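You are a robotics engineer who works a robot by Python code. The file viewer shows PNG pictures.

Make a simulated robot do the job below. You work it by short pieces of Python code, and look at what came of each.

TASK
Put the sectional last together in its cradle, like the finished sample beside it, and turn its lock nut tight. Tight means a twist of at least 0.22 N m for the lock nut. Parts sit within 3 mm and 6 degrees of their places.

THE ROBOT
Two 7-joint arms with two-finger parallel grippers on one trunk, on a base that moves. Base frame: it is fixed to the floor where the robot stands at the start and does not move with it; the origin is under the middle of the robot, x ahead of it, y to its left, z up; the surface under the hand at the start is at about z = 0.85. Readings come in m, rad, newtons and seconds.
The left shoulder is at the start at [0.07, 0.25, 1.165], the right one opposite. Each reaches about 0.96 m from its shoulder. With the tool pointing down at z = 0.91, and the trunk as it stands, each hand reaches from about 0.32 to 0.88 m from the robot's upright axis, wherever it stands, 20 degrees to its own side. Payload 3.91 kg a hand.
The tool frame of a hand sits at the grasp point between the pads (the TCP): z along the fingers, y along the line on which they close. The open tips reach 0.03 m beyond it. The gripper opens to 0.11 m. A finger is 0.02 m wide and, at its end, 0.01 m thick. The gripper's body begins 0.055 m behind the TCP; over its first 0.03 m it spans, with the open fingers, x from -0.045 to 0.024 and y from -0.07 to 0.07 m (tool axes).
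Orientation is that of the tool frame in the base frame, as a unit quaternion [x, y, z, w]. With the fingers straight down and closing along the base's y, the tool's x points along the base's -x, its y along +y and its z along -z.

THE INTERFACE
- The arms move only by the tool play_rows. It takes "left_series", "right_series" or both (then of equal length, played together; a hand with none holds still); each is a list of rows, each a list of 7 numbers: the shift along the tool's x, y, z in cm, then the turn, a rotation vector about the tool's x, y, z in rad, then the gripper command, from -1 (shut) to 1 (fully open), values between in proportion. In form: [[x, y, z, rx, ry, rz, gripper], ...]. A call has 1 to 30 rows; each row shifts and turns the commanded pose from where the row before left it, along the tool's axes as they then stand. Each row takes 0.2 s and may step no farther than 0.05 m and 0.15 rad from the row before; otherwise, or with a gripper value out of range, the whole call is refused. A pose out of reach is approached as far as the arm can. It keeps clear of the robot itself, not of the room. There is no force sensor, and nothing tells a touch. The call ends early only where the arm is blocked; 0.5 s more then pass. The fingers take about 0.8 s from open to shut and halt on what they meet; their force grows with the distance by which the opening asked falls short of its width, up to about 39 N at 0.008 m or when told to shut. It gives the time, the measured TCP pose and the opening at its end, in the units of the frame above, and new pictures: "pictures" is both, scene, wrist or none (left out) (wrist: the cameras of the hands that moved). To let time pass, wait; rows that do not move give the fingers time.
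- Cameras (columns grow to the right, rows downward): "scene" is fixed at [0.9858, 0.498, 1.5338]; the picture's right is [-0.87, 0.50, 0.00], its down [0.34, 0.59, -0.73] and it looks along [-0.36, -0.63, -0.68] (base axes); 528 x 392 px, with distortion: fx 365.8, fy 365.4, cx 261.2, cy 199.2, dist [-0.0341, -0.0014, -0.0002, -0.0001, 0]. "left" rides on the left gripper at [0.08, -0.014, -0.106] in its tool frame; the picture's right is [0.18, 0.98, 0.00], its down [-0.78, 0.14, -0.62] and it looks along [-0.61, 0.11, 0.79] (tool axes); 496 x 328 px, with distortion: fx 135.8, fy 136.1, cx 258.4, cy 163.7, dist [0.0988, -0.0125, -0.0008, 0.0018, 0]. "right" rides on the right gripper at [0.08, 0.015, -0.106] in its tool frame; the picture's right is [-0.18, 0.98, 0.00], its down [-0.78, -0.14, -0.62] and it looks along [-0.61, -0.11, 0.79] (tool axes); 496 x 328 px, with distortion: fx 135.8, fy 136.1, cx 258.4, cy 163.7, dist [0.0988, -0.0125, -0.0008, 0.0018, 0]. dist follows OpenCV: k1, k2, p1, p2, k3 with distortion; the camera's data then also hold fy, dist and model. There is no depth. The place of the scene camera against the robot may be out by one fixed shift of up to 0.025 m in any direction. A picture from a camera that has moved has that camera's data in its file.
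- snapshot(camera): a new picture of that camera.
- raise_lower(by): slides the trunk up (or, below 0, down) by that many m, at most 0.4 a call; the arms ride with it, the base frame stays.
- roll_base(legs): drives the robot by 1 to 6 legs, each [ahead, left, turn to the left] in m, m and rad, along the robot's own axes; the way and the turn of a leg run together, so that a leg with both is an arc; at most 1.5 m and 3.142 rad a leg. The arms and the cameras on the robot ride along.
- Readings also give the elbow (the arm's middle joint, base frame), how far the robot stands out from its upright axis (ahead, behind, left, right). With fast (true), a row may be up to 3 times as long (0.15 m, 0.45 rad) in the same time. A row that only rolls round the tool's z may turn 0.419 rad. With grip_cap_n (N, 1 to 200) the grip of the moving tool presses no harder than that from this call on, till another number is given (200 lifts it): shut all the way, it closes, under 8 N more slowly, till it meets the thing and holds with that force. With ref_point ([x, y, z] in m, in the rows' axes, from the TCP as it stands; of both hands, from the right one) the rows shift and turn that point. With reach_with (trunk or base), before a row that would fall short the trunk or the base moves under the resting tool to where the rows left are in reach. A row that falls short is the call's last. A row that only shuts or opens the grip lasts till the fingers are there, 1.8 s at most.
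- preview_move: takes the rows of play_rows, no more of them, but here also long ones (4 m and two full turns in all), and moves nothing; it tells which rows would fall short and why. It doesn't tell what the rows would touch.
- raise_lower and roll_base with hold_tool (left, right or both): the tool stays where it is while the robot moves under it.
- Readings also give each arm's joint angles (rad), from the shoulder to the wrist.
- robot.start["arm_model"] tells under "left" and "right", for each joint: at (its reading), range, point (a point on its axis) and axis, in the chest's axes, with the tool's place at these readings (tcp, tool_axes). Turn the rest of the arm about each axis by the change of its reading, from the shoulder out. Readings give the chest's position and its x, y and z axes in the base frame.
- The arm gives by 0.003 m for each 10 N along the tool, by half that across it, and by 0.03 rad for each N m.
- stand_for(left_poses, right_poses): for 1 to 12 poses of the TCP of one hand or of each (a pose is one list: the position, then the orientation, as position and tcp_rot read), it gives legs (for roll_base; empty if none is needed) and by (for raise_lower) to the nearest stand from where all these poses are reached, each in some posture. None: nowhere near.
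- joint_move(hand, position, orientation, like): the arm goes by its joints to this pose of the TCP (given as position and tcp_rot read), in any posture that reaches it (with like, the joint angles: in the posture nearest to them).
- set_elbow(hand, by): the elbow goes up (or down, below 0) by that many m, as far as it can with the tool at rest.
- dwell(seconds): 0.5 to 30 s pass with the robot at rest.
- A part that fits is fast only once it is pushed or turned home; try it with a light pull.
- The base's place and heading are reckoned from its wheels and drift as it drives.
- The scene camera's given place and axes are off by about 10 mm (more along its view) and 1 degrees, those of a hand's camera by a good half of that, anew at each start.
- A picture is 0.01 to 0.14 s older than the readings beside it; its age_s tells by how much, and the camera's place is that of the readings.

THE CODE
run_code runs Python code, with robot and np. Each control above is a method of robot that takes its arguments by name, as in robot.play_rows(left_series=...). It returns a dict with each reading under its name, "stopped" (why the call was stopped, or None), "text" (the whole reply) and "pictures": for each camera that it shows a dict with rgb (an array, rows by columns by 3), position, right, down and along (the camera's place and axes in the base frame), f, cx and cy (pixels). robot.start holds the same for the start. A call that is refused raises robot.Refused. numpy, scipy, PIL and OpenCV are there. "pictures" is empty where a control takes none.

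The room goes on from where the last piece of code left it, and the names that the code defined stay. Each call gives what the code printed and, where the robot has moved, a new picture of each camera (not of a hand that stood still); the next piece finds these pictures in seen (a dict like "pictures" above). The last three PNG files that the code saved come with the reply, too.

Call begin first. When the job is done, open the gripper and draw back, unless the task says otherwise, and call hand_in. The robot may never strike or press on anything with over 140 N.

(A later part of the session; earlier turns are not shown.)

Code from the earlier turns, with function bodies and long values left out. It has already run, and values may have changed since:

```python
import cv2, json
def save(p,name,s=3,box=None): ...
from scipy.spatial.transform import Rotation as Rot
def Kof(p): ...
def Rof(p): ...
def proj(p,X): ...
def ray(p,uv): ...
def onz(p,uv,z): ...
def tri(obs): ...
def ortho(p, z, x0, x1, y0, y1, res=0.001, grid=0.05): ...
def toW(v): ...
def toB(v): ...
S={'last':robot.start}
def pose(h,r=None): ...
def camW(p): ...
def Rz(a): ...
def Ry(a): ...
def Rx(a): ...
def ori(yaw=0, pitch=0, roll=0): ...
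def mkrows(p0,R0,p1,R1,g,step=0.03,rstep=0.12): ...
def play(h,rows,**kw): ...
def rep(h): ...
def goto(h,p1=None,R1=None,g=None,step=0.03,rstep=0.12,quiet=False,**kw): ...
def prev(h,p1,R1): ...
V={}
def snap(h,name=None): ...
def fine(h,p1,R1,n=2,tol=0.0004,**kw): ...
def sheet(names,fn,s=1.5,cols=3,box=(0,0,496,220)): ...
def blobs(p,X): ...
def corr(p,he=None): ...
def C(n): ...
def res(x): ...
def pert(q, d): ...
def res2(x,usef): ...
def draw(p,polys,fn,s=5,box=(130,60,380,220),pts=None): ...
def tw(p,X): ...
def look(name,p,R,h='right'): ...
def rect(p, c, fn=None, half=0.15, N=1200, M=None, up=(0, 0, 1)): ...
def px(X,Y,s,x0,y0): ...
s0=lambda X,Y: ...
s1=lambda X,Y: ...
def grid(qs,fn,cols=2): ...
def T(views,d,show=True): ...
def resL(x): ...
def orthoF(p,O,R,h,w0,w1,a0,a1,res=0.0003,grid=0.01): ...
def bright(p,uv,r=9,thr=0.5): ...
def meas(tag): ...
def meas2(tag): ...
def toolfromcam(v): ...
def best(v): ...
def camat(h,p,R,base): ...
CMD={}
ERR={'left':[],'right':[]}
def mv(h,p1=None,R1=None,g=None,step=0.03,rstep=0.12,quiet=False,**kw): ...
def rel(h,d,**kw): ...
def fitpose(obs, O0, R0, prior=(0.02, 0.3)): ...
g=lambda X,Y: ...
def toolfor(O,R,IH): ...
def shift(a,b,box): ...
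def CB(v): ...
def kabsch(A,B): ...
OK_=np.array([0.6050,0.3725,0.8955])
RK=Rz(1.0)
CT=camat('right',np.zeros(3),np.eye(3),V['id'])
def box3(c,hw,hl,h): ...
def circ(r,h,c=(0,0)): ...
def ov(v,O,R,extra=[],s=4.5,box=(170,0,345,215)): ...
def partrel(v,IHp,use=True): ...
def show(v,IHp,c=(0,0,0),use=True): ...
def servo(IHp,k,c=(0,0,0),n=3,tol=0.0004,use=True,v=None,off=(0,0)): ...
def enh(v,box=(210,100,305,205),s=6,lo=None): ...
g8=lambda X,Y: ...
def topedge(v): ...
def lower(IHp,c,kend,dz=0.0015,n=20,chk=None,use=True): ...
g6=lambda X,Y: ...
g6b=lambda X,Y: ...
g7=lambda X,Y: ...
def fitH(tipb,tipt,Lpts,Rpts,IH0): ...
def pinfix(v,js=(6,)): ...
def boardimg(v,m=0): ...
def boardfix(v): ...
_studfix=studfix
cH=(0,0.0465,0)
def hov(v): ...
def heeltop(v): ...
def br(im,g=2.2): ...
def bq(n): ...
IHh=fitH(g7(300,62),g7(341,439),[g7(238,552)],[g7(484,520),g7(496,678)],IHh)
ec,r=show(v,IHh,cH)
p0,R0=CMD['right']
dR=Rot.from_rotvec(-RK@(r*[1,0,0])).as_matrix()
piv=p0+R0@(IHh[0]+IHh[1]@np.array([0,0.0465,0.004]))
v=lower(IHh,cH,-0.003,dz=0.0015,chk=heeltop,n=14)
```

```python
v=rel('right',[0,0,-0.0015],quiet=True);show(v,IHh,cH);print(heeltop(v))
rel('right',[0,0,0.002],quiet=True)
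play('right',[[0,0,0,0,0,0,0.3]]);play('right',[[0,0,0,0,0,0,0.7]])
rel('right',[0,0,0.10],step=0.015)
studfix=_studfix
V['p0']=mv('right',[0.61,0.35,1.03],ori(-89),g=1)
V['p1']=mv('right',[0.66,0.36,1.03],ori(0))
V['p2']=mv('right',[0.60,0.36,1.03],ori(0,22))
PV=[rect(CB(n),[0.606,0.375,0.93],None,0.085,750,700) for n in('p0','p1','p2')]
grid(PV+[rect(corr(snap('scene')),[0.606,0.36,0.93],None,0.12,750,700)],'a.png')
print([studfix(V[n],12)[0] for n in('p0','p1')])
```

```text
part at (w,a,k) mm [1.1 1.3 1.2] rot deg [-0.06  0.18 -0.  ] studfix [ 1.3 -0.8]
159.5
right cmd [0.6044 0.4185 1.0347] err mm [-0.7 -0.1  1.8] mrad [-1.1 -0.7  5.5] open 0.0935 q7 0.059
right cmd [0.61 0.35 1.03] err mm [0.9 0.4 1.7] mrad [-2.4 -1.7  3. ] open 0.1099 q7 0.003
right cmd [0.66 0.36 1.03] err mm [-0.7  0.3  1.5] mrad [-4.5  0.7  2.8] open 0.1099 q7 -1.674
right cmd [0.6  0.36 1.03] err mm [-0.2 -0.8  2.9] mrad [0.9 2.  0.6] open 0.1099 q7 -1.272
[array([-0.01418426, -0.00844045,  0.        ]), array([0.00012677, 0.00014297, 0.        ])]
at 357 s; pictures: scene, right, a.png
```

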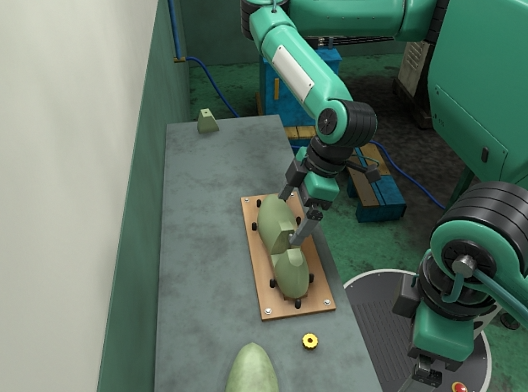

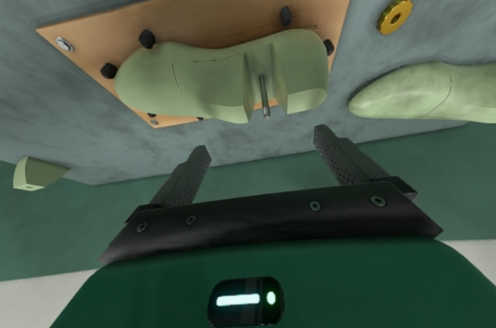

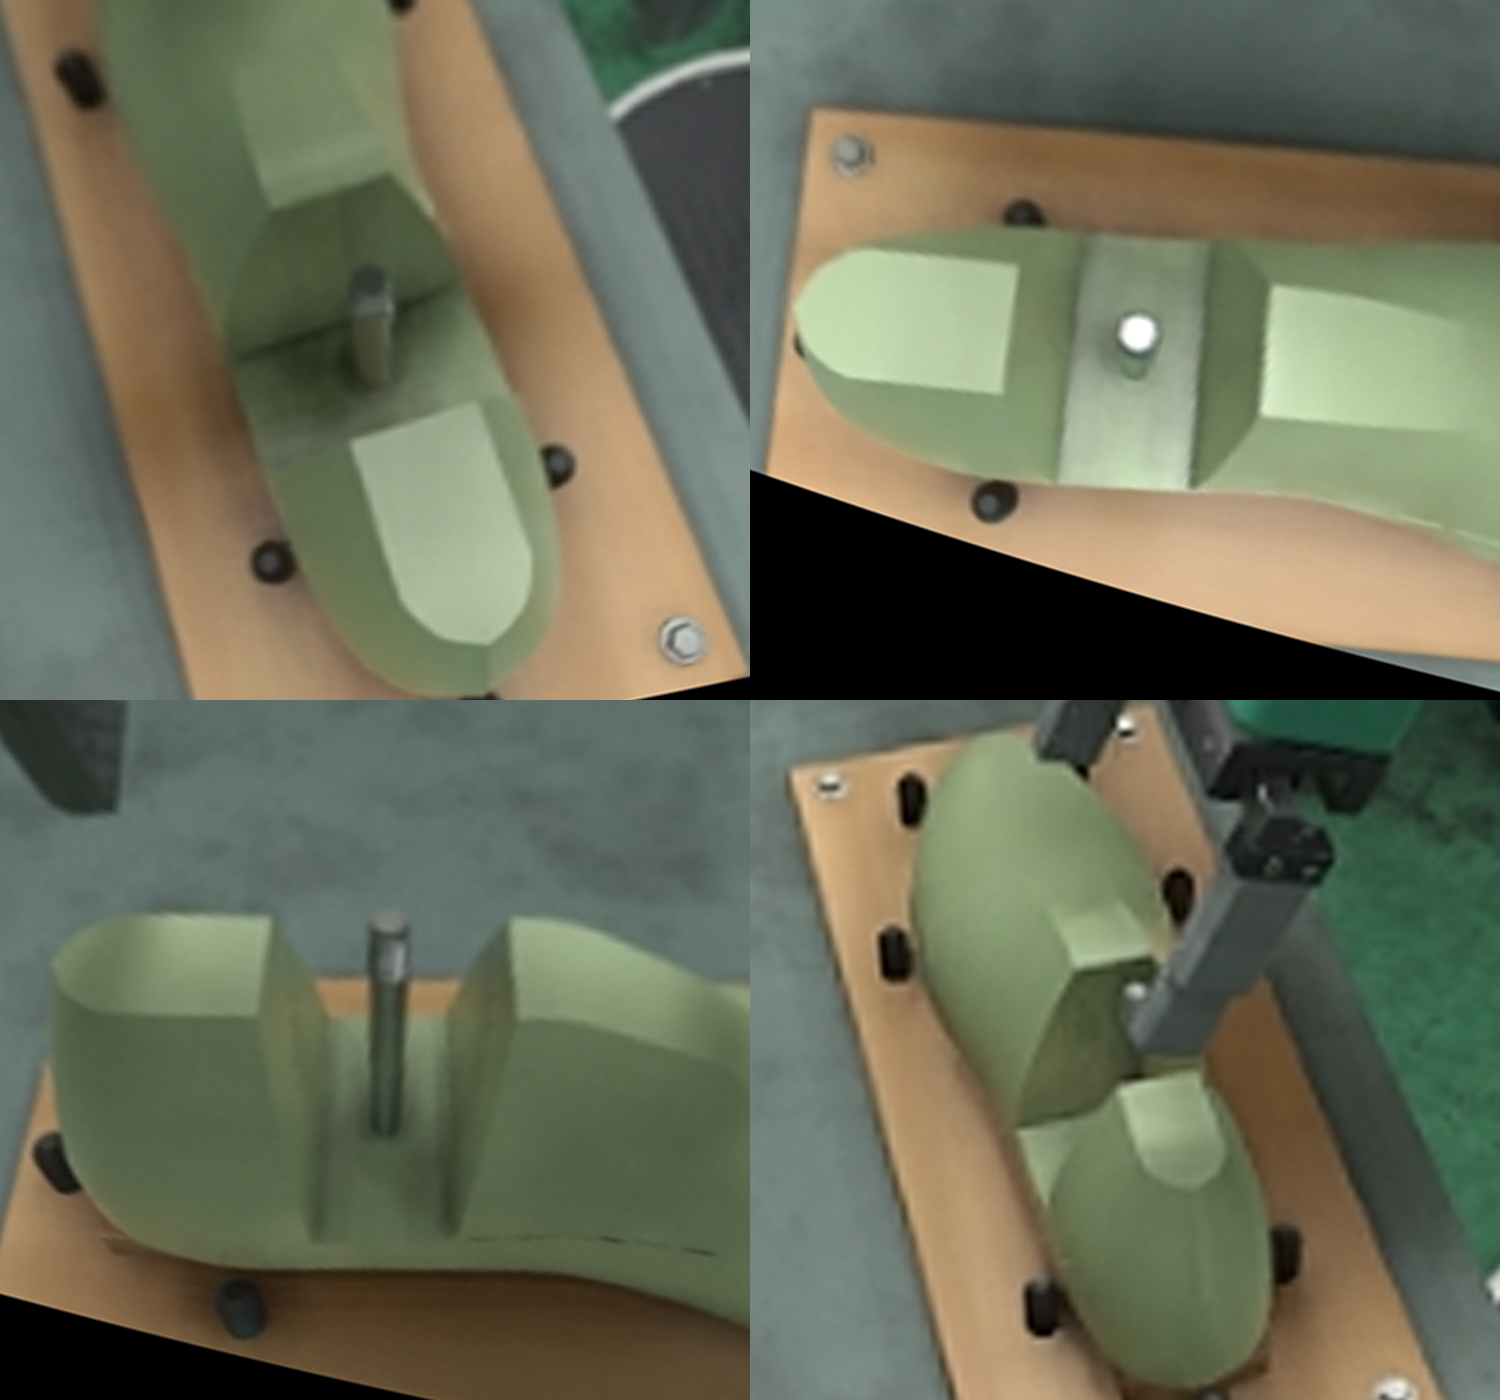

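```python
hw=np.array([0.7586,-0.2193,0.851]);RWd=Rz(9.6)   # columns f, e(+u end), k
mv('right',[0.62,0.15,1.06],ori(-45))
mv('right',[0.72,-0.12,1.03],ori(-80.4))
def endview(sg,back,z):
    R=ori(-80.4 if sg>0 else -260.4);cam=hw+RWd@[0,sg*back,0];cam[2]=z
    return cam-R@np.array([0.072,0.0135,-0.096]),R
V['wa']=mv('right',*endview(1,0.10,1.06))
V['wb']=mv('right',*endview(1,0.075,1.03),step=0.015)
mv('right',[0.75,-0.19,1.03],ori(-80.4));mv('right',[0.62,-0.2,1.03],ori(-170));mv('right',[0.66,-0.22,1.03],ori(-260.4))
mv('right',[0.75,-0.24,1.03],ori(-260.4))
V['wc']=mv('right',*endview(-1,0.10,1.06))
V['wd']=mv('right',*endview(-1,0.075,1.03),step=0.015)
WV2=[rect(CB(n),hw+[0,0,0.033],None,0.048,750,700) for n in('wa','wb','wc','wd')];grid(WV2,'a.png')
```

```text
right cmd [0.62 0.15 1.06] err mm [-0.4  0.4  1.3] mrad [4.  3.4 4.6] open 0.1099 q7 -1.033
right cmd [ 0.72 -0.12  1.03] err mm [1.3 0.3 1.1] mrad [ 1.2 -0.3  5.6] open 0.1099 q7 -1.182
right cmd [ 0.7406 -0.1939  0.964 ] err mm [0.8 1.4 2.4] mrad [ 0.2 -1.4  5. ] open 0.1099 q7 -1.391
right cmd [ 0.7448 -0.2186  0.934 ] err mm [2.7 1.3 1.9] mrad [-0.4  1.   6.5] open 0.1099 q7 -1.466
right cmd [ 0.75 -0.19  1.03] err mm [1.7 1.3 1. ] mrad [-0.9 -1.7  7.9] open 0.1099 q7 -1.389
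right cmd [ 0.62 -0.2   1.03] err mm [ 3.1 -1.2  2.5] mrad [-0.6  0.4 -1.2] open 0.1099 q7 0.269
right cmd [ 0.66 -0.22  1.03] err mm [4.2 0.1 1. ] mrad [-0.5 -0.2  4.4] open 0.1099 q7 1.766
right cmd [ 0.75 -0.24  1.03] err mm [2.5 0.4 3.5] mrad [1.  3.6 4.4] open 0.1099 q7 1.627
right cmd [ 0.7766 -0.2447  0.964 ] err mm [2.7 0.2 0.4] mrad [-0.4  1.4  4.7] open 0.1099 q7 1.566
right cmd [ 0.7724 -0.22    0.934 ] err mm [2.1 0.7 1.5] mrad [-0.6  2.1  5.9] open 0.1099 q7 1.628
at 376 s; pictures: scene, right, a.png
```

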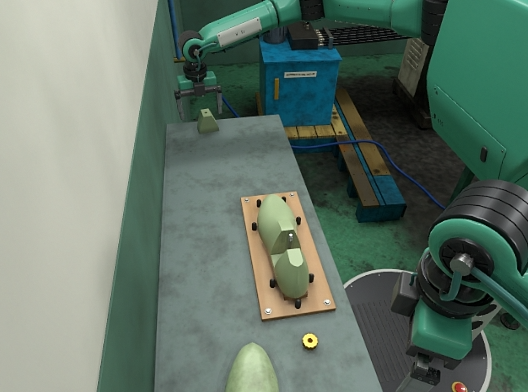

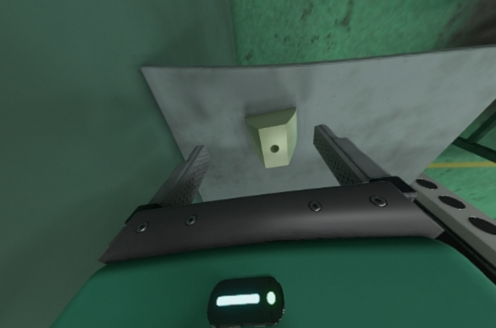

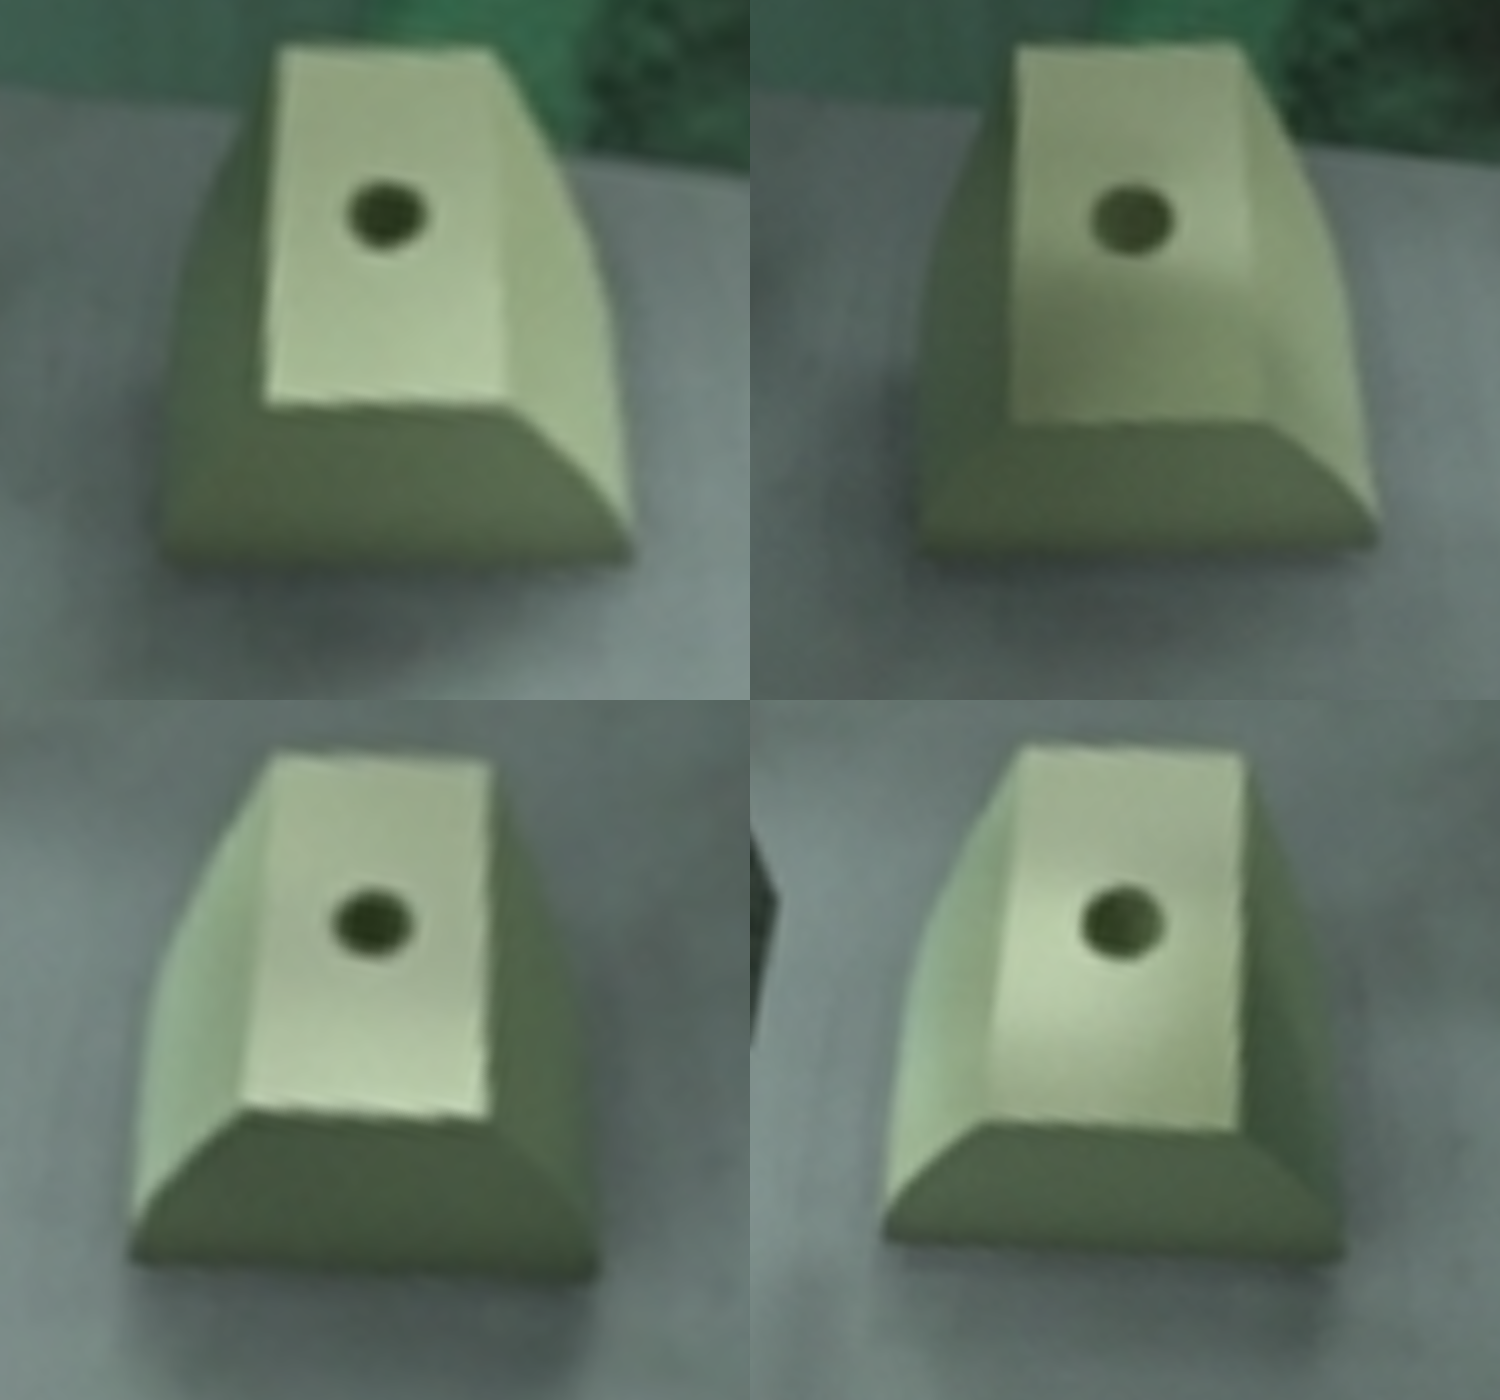

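```python
D={'wa':[(279,47),(494,50),(264,406),(511,408),(387,214),(160,563),(636,564)],'wb':[(265,45),(491,44),(261,425),(520,423),(382,219),(168,554),(631,547)],
'wc':[(273,53),(494,62),(243,407),(490,418),(373,222),(128,563),(601,582)],'wd':[(272,44),(495,53),(234,420),(489,432),(373,222),(131,542),(596,562)]}
for q,(n,u) in zip(WV2,D.items()):
    t=onz(q,u[:5],0.915);b=onz(q,u[5:],0.851);h=t[4]
    ax=(t[2]+t[3]-t[0]-t[1]);ax/=np.linalg.norm(ax);ax*=np.sign(ax[1]);R=np.c_[np.cross(ax,[0,0,1]),ax,[0,0,1]]
    L=(np.vstack([t[:4],b])-h)@R*1000
    print(n,'hole',np.round(h,4),'yaw %.1f'%np.degrees(np.arctan2(-ax[0],ax[1])),np.round(L[:,:2],1).tolist(),'bottom mid %.1f width %.1f'%(L[4:,0].mean(),abs(L[4,0]-L[5,0])))
# the gap on the last, for comparison
q=PV[1]
print('gap corners',np.round((onz(q,[(335,233),(305,482),(461,239),(442,487)],0.8955)-OK_)@RK*1000,1))
print('top corners',np.round((onz(q,[(269,264),(252,394),(523,284),(510,415),(44,310)],0.960)-OK_)@RK*1000,1),np.round((onz(q,[(387,331)],0.9733)-OK_)@RK*1000,1))
```

```text
wa hole [ 0.7572 -0.2193  0.915 ] yaw 9.9 [[12.7, -23.9], [-12.7, -23.5], [12.8, 24.1], [-12.8, 24.3], [31.6, 15.6], [-35.5, 15.7]] bottom mid -1.9 width 67.1
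wb hole [ 0.7578 -0.2192  0.915 ] yaw 10.0 [[12.8, -24.1], [-13.2, -23.6], [12.6, 23.7], [-12.9, 24.1], [31.1, 15.3], [-36.0, 15.9]] bottom mid -2.5 width 67.1
wc hole [ 0.7587 -0.2206  0.915 ] yaw 9.8 [[-12.8, 23.6], [13.3, 23.2], [-12.5, -23.6], [13.0, -23.9], [-34.0, -15.9], [32.6, -16.1]] bottom mid -0.7 width 66.6
wd hole [ 0.7585 -0.2198  0.915 ] yaw 9.8 [[-12.8, 23.6], [12.8, 23.5], [-12.5, -23.7], [12.6, -23.7], [-34.6, -15.9], [33.0, -15.6]] bottom mid -0.8 width 67.5
gap corners [[ 34.9  16.4   0. ]
 [-31.9  17.9   0. ]
 [ 36.4 -17.6   0. ]
 [-30.  -18.    0. ]]
top corners [[ 13.   24.2  64.5]
 [-12.4  24.9  64.5]
 [ 13.5 -25.2  64.5]
 [-11.9 -24.6  64.5]
 [  0.1  66.6  64.5]] [[ 0.4  0.3 77.8]]
at 376 s; pictures: none, as the robot has not moved
```

```python
RY=Rz(189.85);OY=np.array([0.7586,-0.2202,0.851])
RTw=np.c_[RY[:,1],RY[:,0],-RY[:,2]];pw=OY+RY@[0.0008,0,0.036]
eb=np.mean(ERR['right'][-2:],0);Rb_=Rot.from_rotvec(-eb[3:]).as_matrix()@RTw
mv('right',pw-eb[:3]+[0,0,0.04],Rb_,step=0.008)
V['we']=mv('right',pw-eb[:3]+[0,0,0.0005],Rb_,step=0.008);print('tool - planned',np.round((best(V['we'])[0]-pw)*1000,1))
r=play('right',[[0,0,0,0,0,0,0.45]]);print(r['right_opening'])
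r=play('right',[[0,0,0,0,0,0,-1]],grip_cap_n=10);print(r['right_opening'])
V['wf']=mv('right')
r=play('right',[[0,0,0,0,0,0,-1]]*3,grip_cap_n=200);print(r['right_opening'])
V['wg']=mv('right')
rel('right',[0,0,0.015],step=0.005)
S['last']=robot.dwell(seconds=2);V['wh']=snap('right');print(S['last']['right_opening'])
grid([draw(V[n],[],None,6,(200,95,325,215)) for n in('we','wf','wg','wh')],'a.png',2)
```

```text
right cmd [ 0.7554 -0.2208  0.926 ] err mm [1.7 0.5 1.8] mrad [-0.   1.   4.5] open 0.1099 q7 1.651
right cmd [ 0.7554 -0.2208  0.8865] err mm [3.6 1.5 2.4] mrad [-0.5  2.6  6.6] open 0.1099 q7 1.637
tool - planned [1.2 1.  1.9]
0.08
0.0641
right cmd [ 0.7554 -0.2208  0.8865] err mm [3.7 1.5 3.1] mrad [0.1 2.8 6.6] open 0.0641 q7 1.637
0.0635
right cmd [ 0.7554 -0.2208  0.8865] err mm [3.5 0.9 2.5] mrad [-0.  -2.3  4.6] open 0.0635 q7 1.639
right cmd [ 0.7554 -0.2208  0.9015] err mm [4.  1.2 2.1] mrad [-0.4 -3.9  6.4] open 0.0635 q7 1.646
0.0635
at 386 s; pictures: scene, right, a.png
```

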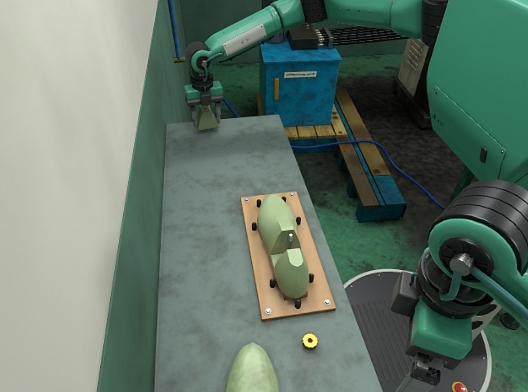

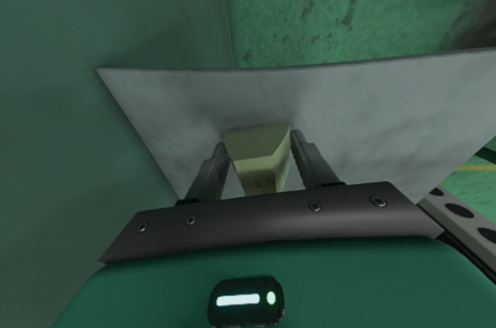

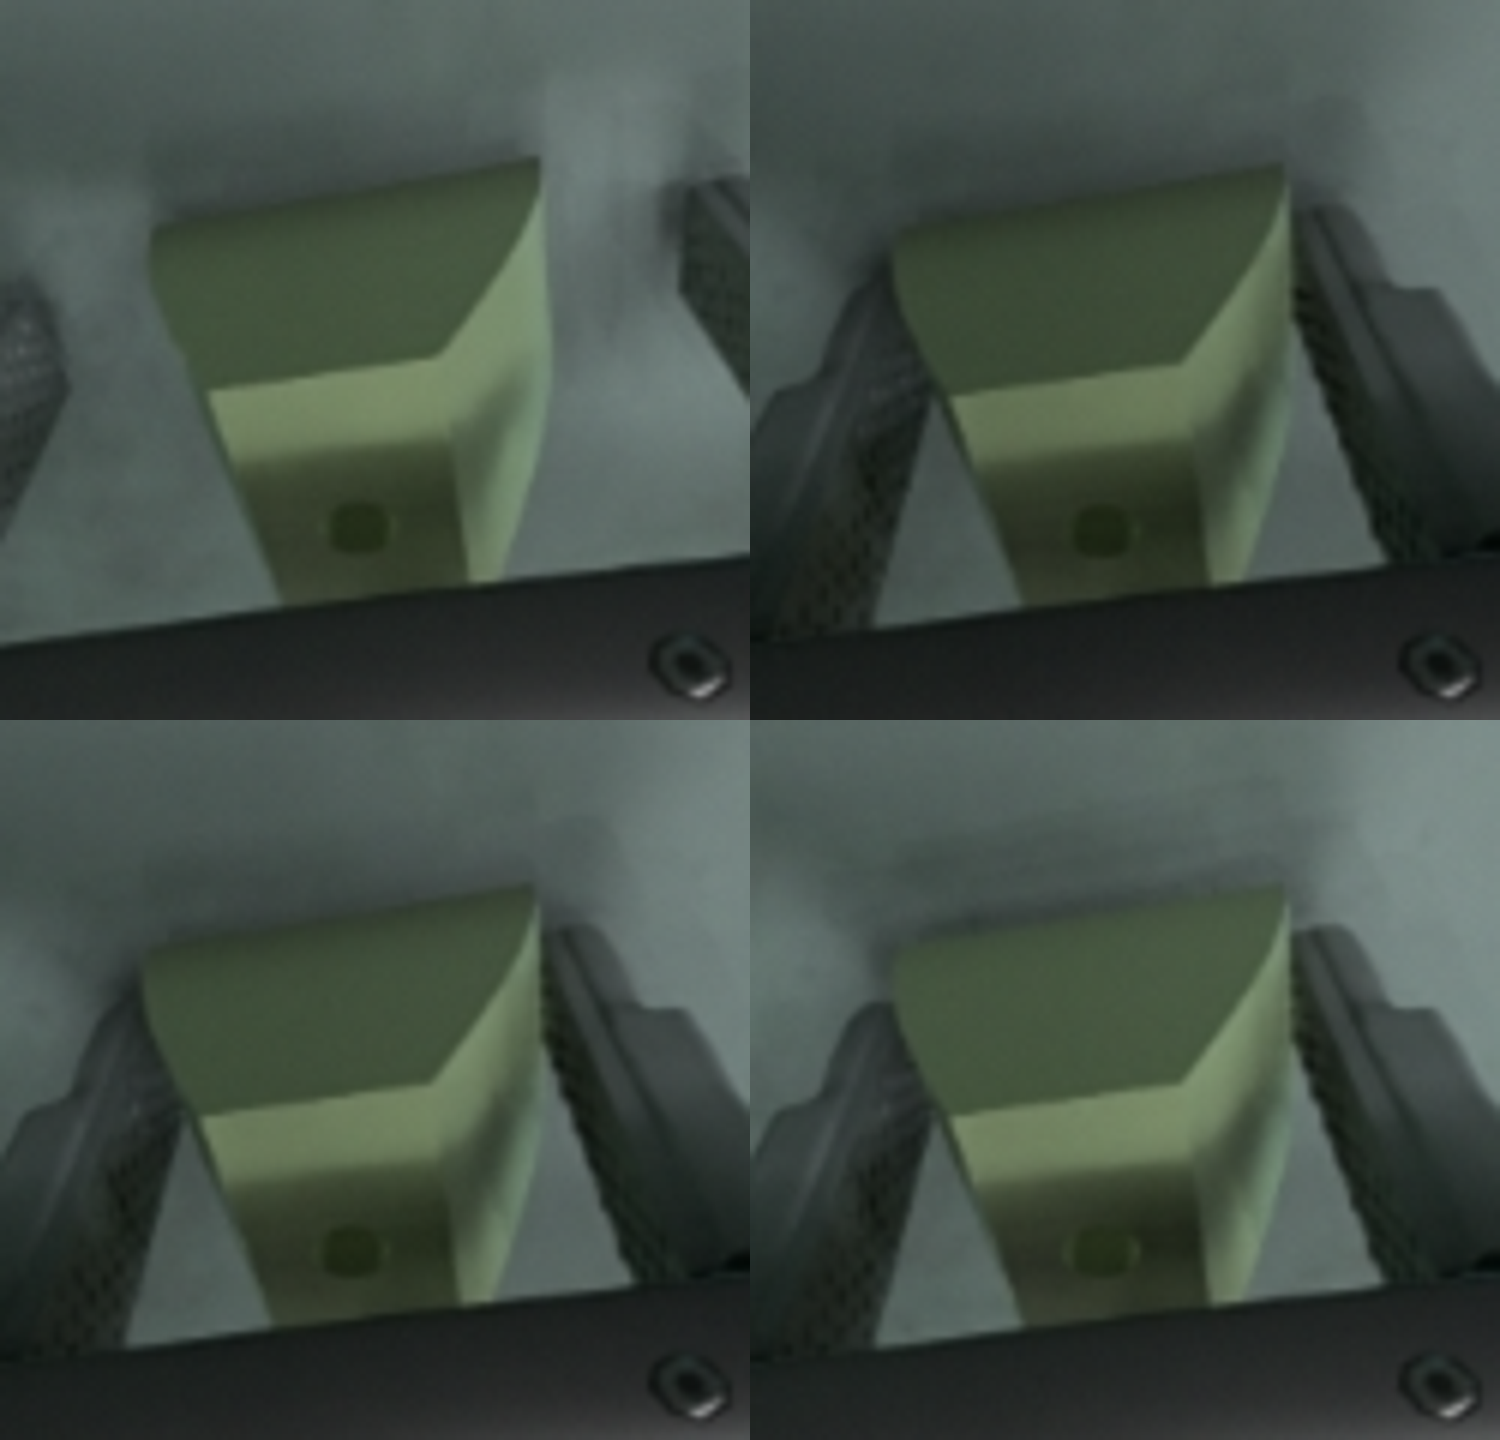

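```python
g6=lambda X,Y:np.array(px(X,Y,6,200,95))
WL=np.array([[-0.0326,0.0158,0],[0.0342,0.0158,0],[-0.0127,0.0237,0.064],[0.0127,0.0237,0.064],[0,0,0.064]])
q=CB('we');IH0w=((OY-q['tp'])@q['tR'],q['tR'].T@RY)
print(np.round((np.vstack([onz(q,[g6(151,227),g6(539,156)],0.851),onz(q,[g6(208,392),g6(437,358),g6(358,528)],0.915)])-OY)@RY*1000,1))
def fitW(u,I0): return fitpose([(CT,l,g6(*x),s_) for l,x,s_ in zip(WL,u,[.3,.25,.2,.2,.25])],*I0,prior=(0.0012,0.02))
a_=fitW([(151,227),(539,156),(208,392),(437,358),(358,528)],IH0w)
print('upright fit vs readings',np.round((a_[0]-IH0w[0])*1000,1),np.round(np.degrees(Rot.from_matrix(IH0w[1].T@a_[1]).as_rotvec()),2))
IHw=fitW([(143,230),(535,161),(202,396),(431,363),(350,531)],IH0w)
rel('right',[0,0,0.06],step=0.012)
mv('right',[0.64,-0.15,1.0],ori(-260),step=0.015)
mv('right',[0.62,-0.05,1.04],ori(-175),step=0.015,rstep=0.1)
mv('right',[0.61,0.12,1.06],ori(-89),step=0.015,rstep=0.1)
p1,R1=toolfor(OK_+[0,0,0.125],RK,IHw);V['q0']=mv('right',p1,R1,step=0.015)
def wov(v,s=6,box=(190,50,325,215)):
    q=CB(v);top=np.array([[0.0127,0.0245,0.0645],[-0.0127,0.0245,0.0645],[-0.0127,0.055,0.0645],[0,0.067,0.0645],[0.0127,0.055,0.0645],[0.0127,0.0245,0.0645]])
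    return draw(q,[OK_+top@RK.T,q['tp']+(IHw[0]+WL[[0,1,3,2,0]]@IHw[1].T)@q['tR'].T,OK_+circ(0.003,0.0778)@RK.T,q['tp']+(IHw[0]+circ(0.0045,0.064)@IHw[1].T)@q['tR'].T],None,s,box)
grid([wov(V['q0']),draw(V['q0'],[],None,6,(190,50,325,215))],'a.png')
```

```text
[[-33.6  14.9   0. ]
 [ 34.2  15.2   0. ]
 [-12.4  22.6  64. ]
 [ 12.4  22.5  64. ]
 [ -0.2  -1.   64. ]]
O [0.     0.0002 0.0385] yaw,pitch,roll [ -89.83   -0.57 -179.79] res [ 2.2 -1.1 -1.5  0.6 -1.9  1.   1.5 -0.5  0.4 -0.6]
upright fit vs readings [-0.8 -0.3  0.6] [ 0.56  0.16 -0.09]
O [-0.0002 -0.0009  0.0381] yaw,pitch,roll [ -89.32   -0.52 -179.61] res [ 3.4 -1.8 -2.5  0.5 -2.4  0.7  1.5 -0.4  1.2  0.2]
right cmd [ 0.7554 -0.2208  0.9615] err mm [3.1 0.7 1.4] mrad [-0.5 -2.9  5.7] open 0.0635 q7 1.662
right cmd [ 0.64 -0.15  1.  ] err mm [3.9 0.4 2.6] mrad [-0.9 -1.   4.6] open 0.0635 q7 1.962
right cmd [ 0.62 -0.05  1.04] err mm [3.7 0.  2.8] mrad [-2.9 -2.1  4.6] open 0.0635 q7 0.761
right cmd [0.61 0.12 1.06] err mm [-0.5 -0.9  2.4] mrad [-1.1  2.9  3.6] open 0.0635 q7 -0.302
right cmd [0.6057 0.3731 1.0586] err mm [-1.6 -0.7  1.7] mrad [-2.8  3.9  7.1] open 0.0635 q7 0.017
at 402 s; pictures: scene, right, a.png
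```

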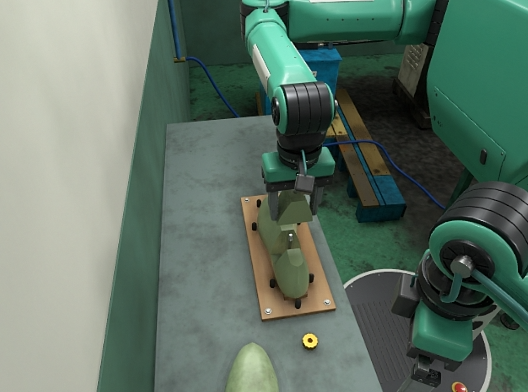

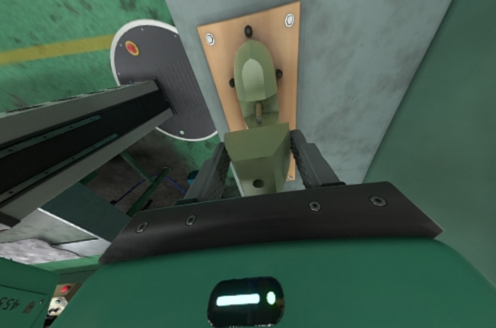

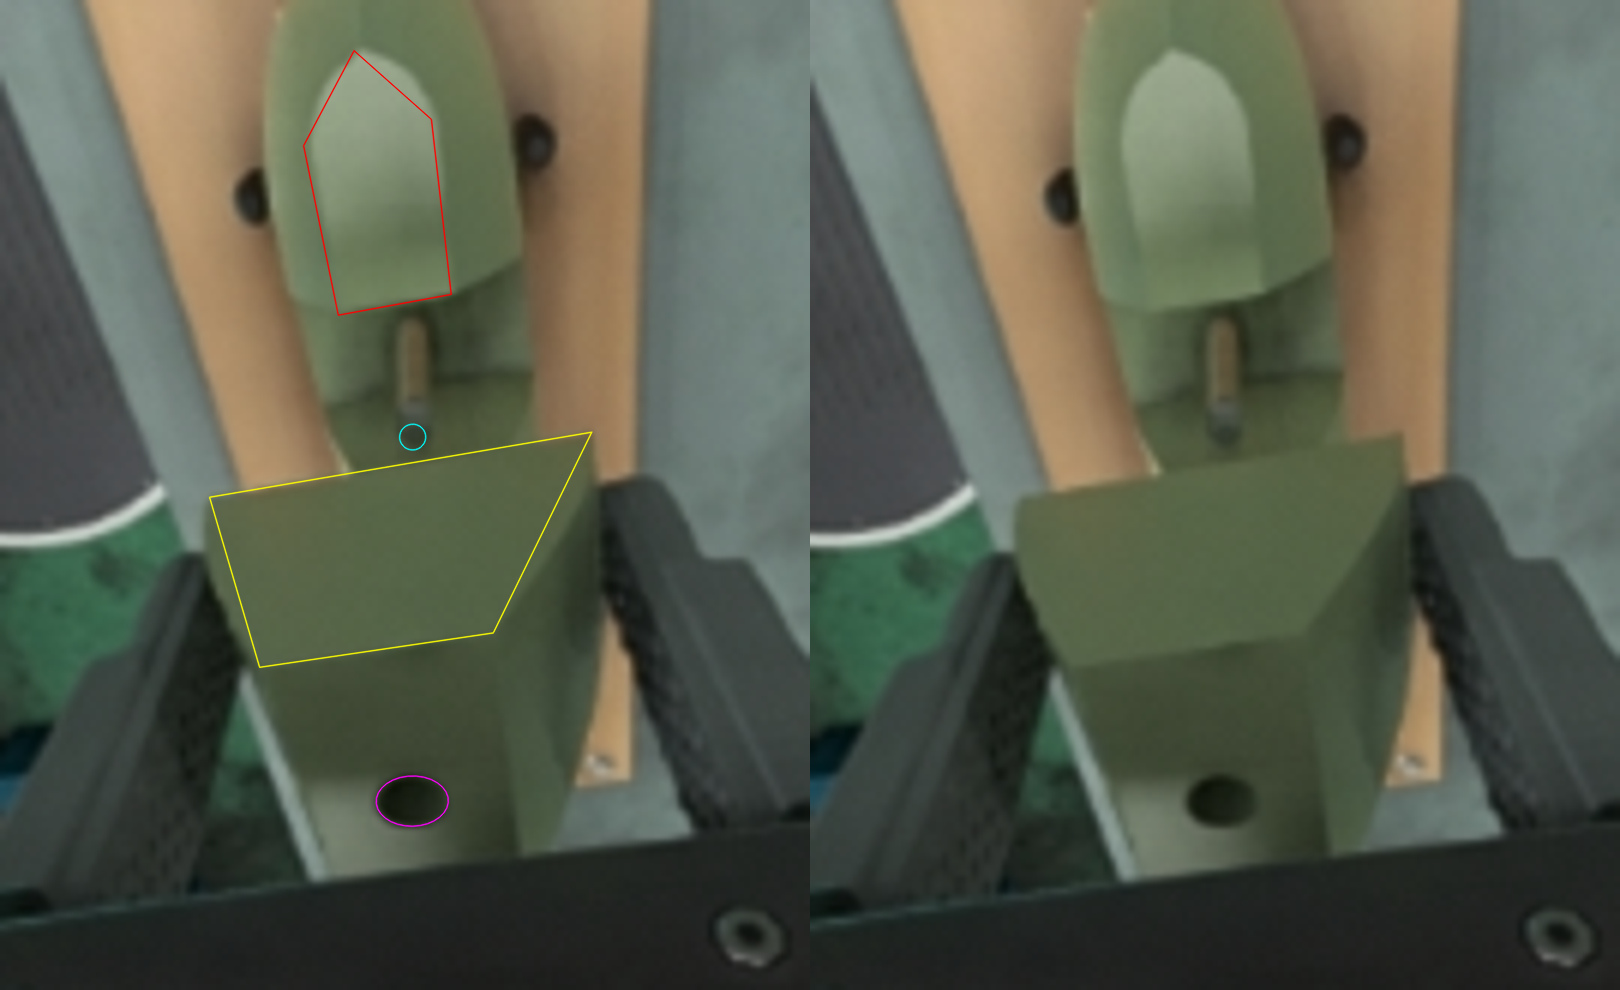

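```python
def bq2(v,g):
    q=dict(CB(v));q['rgb']=br(q['rgb'],g);return q
v=V['q0'];v2=rel('right',[0,0,0.012])
grid([orthoF(bq2(x,g),OK_,RK,h,-0.02,0.02,-0.015,0.075,0.00011,0.005) for x,g in((v,2),(v2,2),(V['p1'],1)) for h in(0.0778,0.0645)],'a.png',2)
print(boardfix(v),boardfix(v2))
```

```text
right cmd [0.6057 0.3731 1.0706] err mm [-1.  -0.6  2.5] mrad [-2.9  4.   8.1] open 0.0635 q7 0.017
(array([ 0.00062698, -0.00175602,  0.        ]), 0.9849819677689866) (array([ 0.00098015, -0.00156953,  0.        ]), 0.9880969843206328)
at 403 s; pictures: scene, right, a.png
```

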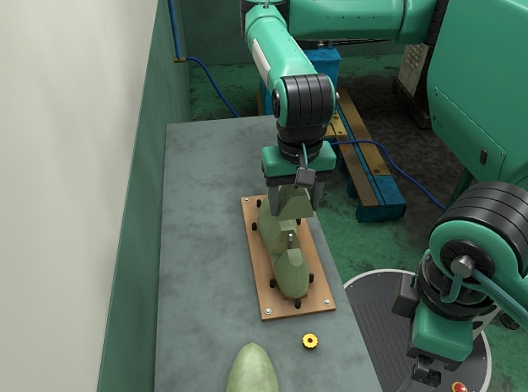

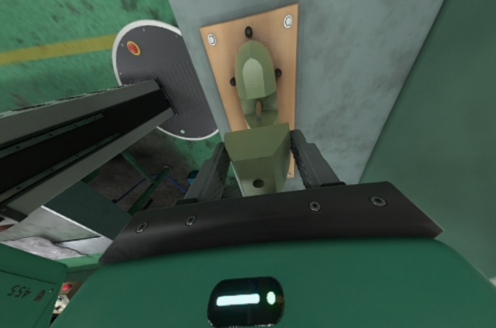

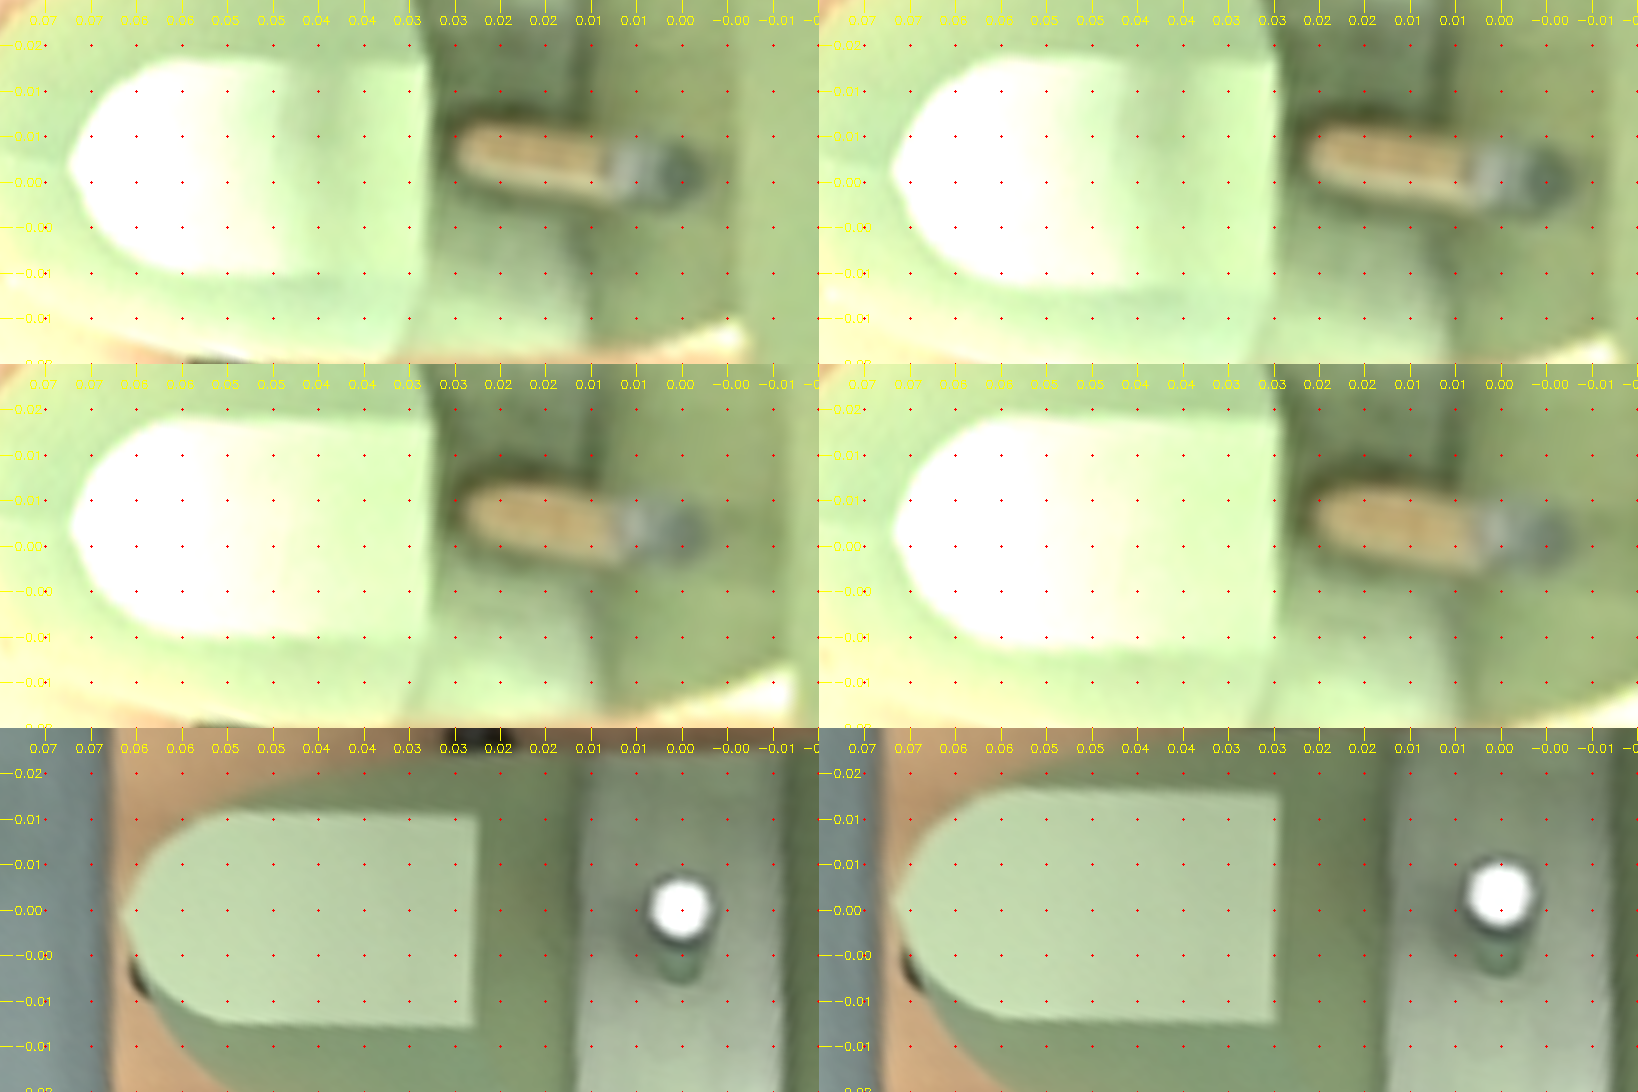

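```python
def topimg(v,m=0):
    im=orthoF(CB(v),OK_,RK,0.0645,-0.018-m,0.018+m,0.048-m,0.073+m,0.0004,0).astype(np.float32)
    g=cv2.GaussianBlur(im.sum(2),(0,0),1.5);return g-cv2.GaussianBlur(g,(0,0),8)
TT=topimg(V['q0'],0.008)[20:-20,20:-20].copy()
def topfix(v):
    im=topimg(v,0.008);W=np.array([[1,0,20],[0,1,20]],np.float32)
    cc,W=cv2.findTransformECC(TT,im,W,cv2.MOTION_TRANSLATION,(3,200,1e-6),None,1)
    return np.array([-(W[1,2]-20)*0.0004,-(W[0,2]-20)*0.0004,0])+[0.0009,0.0003,0],cc
print(topfix(V['q0']),topfix(v2))
studfix=topfix
def wtop(v):
    g=cv2.GaussianBlur(v['rgb'][:,:,1].astype(np.float32),(0,0),0.6)
    w=g[175:193,247:270];m=np.clip(np.percentile(w,55)-w-3,0,None);m=m*(m>0.4*m.max());yy,xx=np.mgrid[175:193,247:270]
    return [round(float((m*xx).sum()/m.sum()),1),round(float((m*yy).sum()/m.sum()),1)]
v=servo(IHw,0.095,(0,0,0),2);print(wtop(v),topfix(v)[1],boardfix(v))
v=servo(IHw,0.083,(0,0,0),4);print(wtop(v),topfix(v)[1],boardfix(v))
grid([wov(v),draw(v,[],None,6,(190,50,325,215))],'a.png')
```

```text
(array([0.0009, 0.0003, 0.    ]), 1.000000025398502) (array([0.00129769, 0.00032682, 0.        ]), 0.9801957258802703)
   part at (w,a,k) mm [ -2.5  -1.  139.5] rot deg [-0.16  0.23  0.46] studfix [1.3 0.3]
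   part at (w,a,k) mm [-0.2 -0.2 99.6] rot deg [0.01 0.06 0.11] studfix [2.  0.9]
   part at (w,a,k) mm [ 0.2 -0.2 95.9] rot deg [-0.02  0.14  0.13] studfix [1.5 1.2]
[257.7, 182.8] 0.949692363189833 (array([ 0.00049136, -0.00072809,  0.        ]), 0.9758419649835933)
   part at (w,a,k) mm [ 0.2 -0.1 95.9] rot deg [-0.02  0.14  0.13] studfix [1.5 1.2]
   part at (w,a,k) mm [-0.   0.  83.2] rot deg [-0.14 -0.34 -0.37] studfix [1.7 0.9]
   part at (w,a,k) mm [-0.  -0.2 83.5] rot deg [0.15 0.17 0.09] studfix [1.1 0.8]
[257.9, 182.8] 0.9456475603585563 (array([-8.96036080e-06, -1.21087056e-03,  0.00000000e+00]), 0.9604426665224657)
at 407 s; pictures: scene, right, a.png
```

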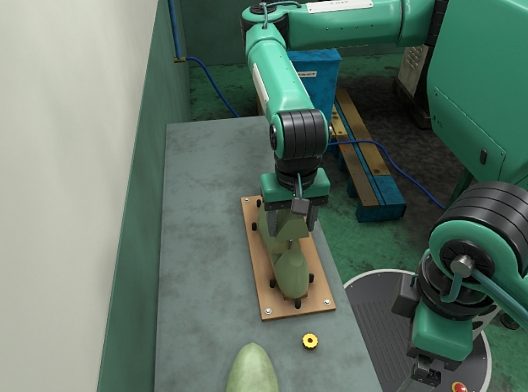

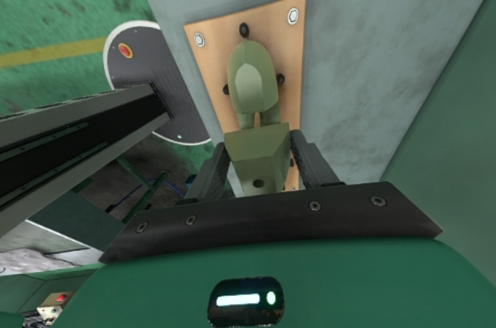

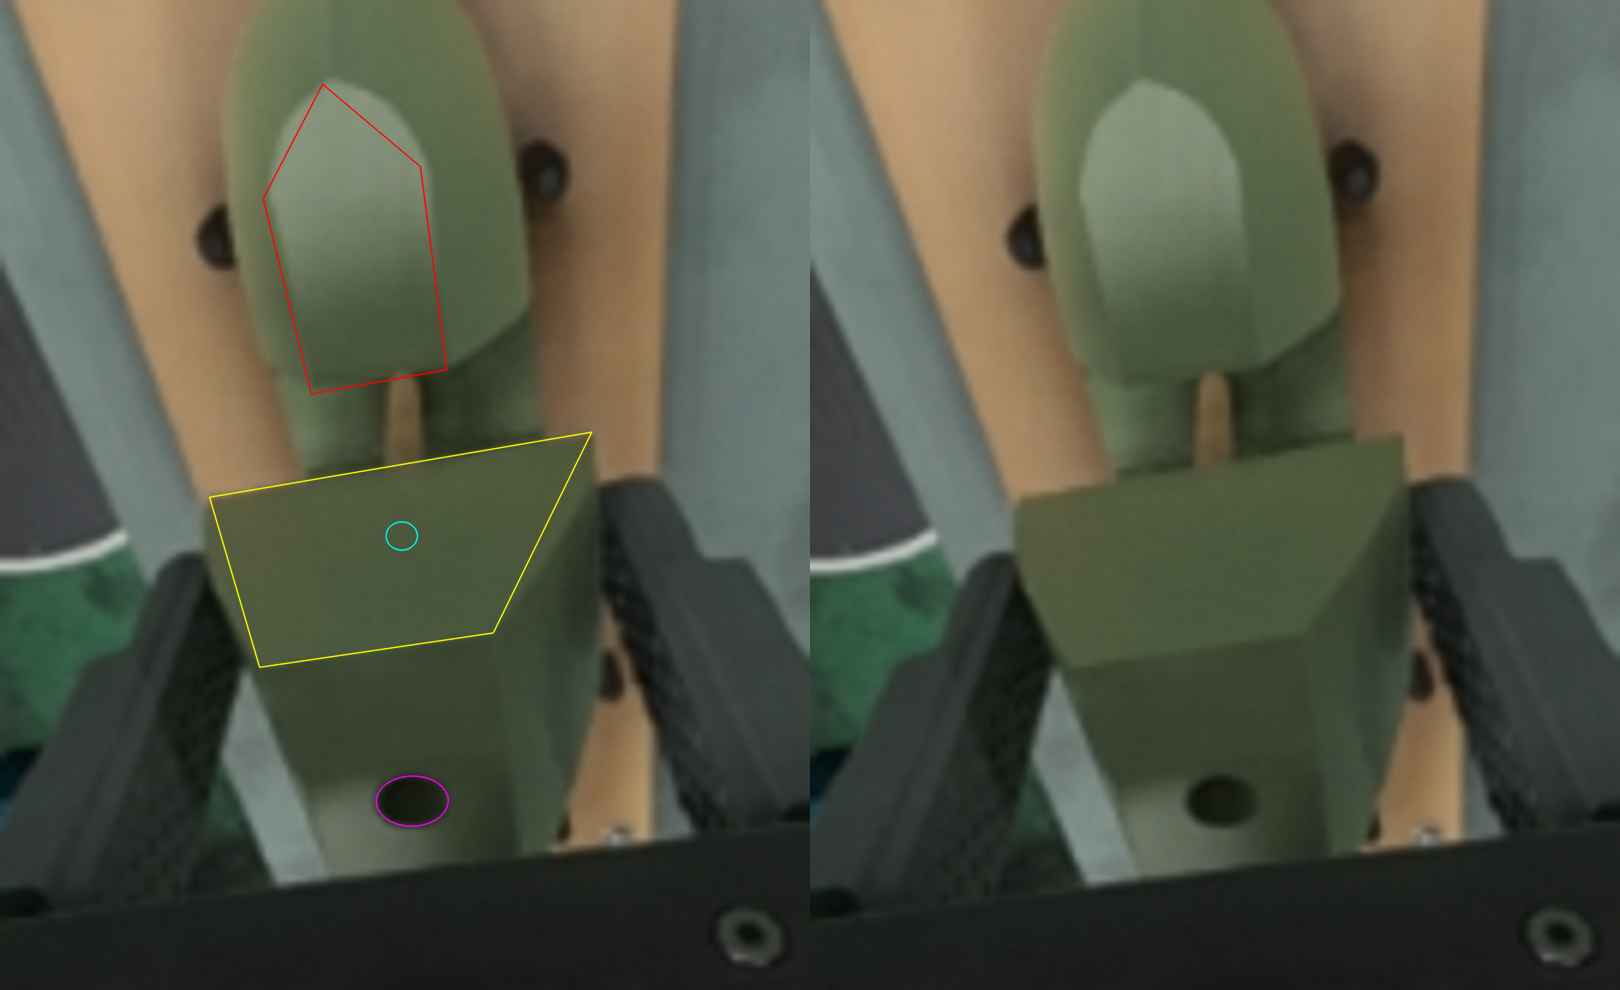

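```python
v=lower(IHw,(0,0,0),0.062,dz=0.0015,chk=wtop,n=16)
```

```text
part at (w,a,k) mm [ 0.7 -0.4 81.8] rot deg [0.14 0.05 0.02] studfix [1.1 0.7]
      lag -0.3 [257.9, 182.7] 0.0635
   part at (w,a,k) mm [-0.4  0.1 80.9] rot deg [0.16 0.05 0.1 ] studfix [1.  0.6]
      lag 0.4 [257.8, 182.8] 0.0635
   part at (w,a,k) mm [-0.6 -0.6 79.3] rot deg [0.14 0.11 0.08] studfix [1.6 0.5]
      lag 0.2 [257.8, 182.8] 0.0635
   part at (w,a,k) mm [ 0.1 -0.5 78.8] rot deg [0.17 0.03 0.06] studfix [1.  0.4]
      lag 1.3 [257.9, 182.8] 0.0635
   part at (w,a,k) mm [-0.1 -0.3 76.3] rot deg [ 0.14 -0.03  0.1 ] studfix [2.4 0.5]
      lag 0.2 [257.9, 182.9] 0.0635
   part at (w,a,k) mm [ 0.2 -0.1 74.9] rot deg [ 0.12  0.02 -0.02] studfix [1.8 0.4]
      lag 0.4 [257.8, 182.8] 0.0635
   part at (w,a,k) mm [ 0.3  0.1 73.6] rot deg [0.12 0.08 0.08] studfix [1.4 1.2]
      lag 0.5 [258.0, 182.9] 0.0635
   part at (w,a,k) mm [ 0.  -0.7 71.2] rot deg [ 0.13 -0.    0.09] studfix [2.  0.2]
      lag -0.3 [257.9, 182.8] 0.0635
   part at (w,a,k) mm [-0.  -0.6 69.9] rot deg [0.07 0.06 0.06] studfix [2.2 1.1]
      lag -0.1 [257.9, 182.8] 0.0635
   part at (w,a,k) mm [ 0.2 -0.3 68. ] rot deg [0.14 0.12 0.11] studfix [2.5 1.2]
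      lag -0.6 [257.9, 182.8] 0.0635
   part at (w,a,k) mm [ 0.1 -0.3 66.5] rot deg [ 0.03  0.02 -0.04] studfix [2.2 0. ]
      lag -0.6 [257.9, 182.8] 0.0635
   part at (w,a,k) mm [ 0.  -0.2 65.7] rot deg [0.16 0.18 0.03] studfix [2.4 0.2]
      lag 0.2 [258.0, 182.8] 0.0635
   part at (w,a,k) mm [ 0.1 -0.2 65.6] rot deg [0.18 0.16 0.  ] studfix [2.3 0.3]
      lag 1.6 [258.0, 182.8] 0.0635
   part at (w,a,k) mm [ 0.  -0.1 65.6] rot deg [0.17 0.07 0.02] studfix [2.4 0.2]
      lag 3.1 [258.0, 182.8] 0.0635
at 414 s; pictures: scene, right
```

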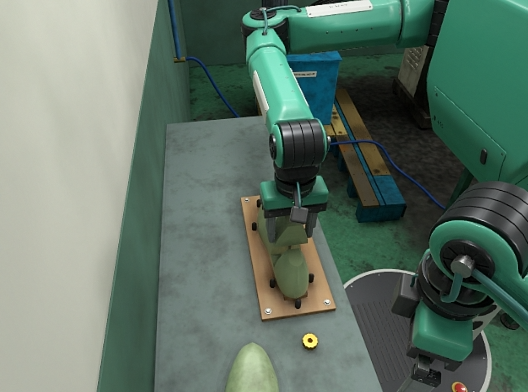

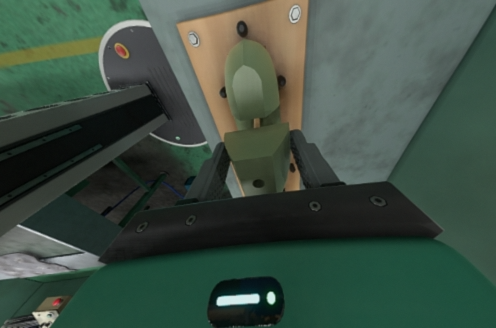

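```python
print(topfix(v),boardfix(v))
v=rel('right',[0,0,0.005],quiet=True);show(v,IHw);print(topfix(v),boardfix(v))
grid([wov(v),draw(v,[],None,6,(190,50,325,215))],'a.png')
```

```text
(array([0.00237012, 0.0002295 , 0.        ]), 0.8437058832589599) (array([ 8.23329711e-05, -1.98283276e-03,  0.00000000e+00]), 0.9262495923032016)
   part at (w,a,k) mm [ 0.1  0.2 67.4] rot deg [0.05 0.08 0.08] studfix [1.9 0.8]
(array([0.00189966, 0.00076038, 0.        ]), 0.8546294528058024) (array([-0.00024807, -0.00161442,  0.        ]), 0.9353469176274887)
at 415 s; pictures: scene, a.png
```

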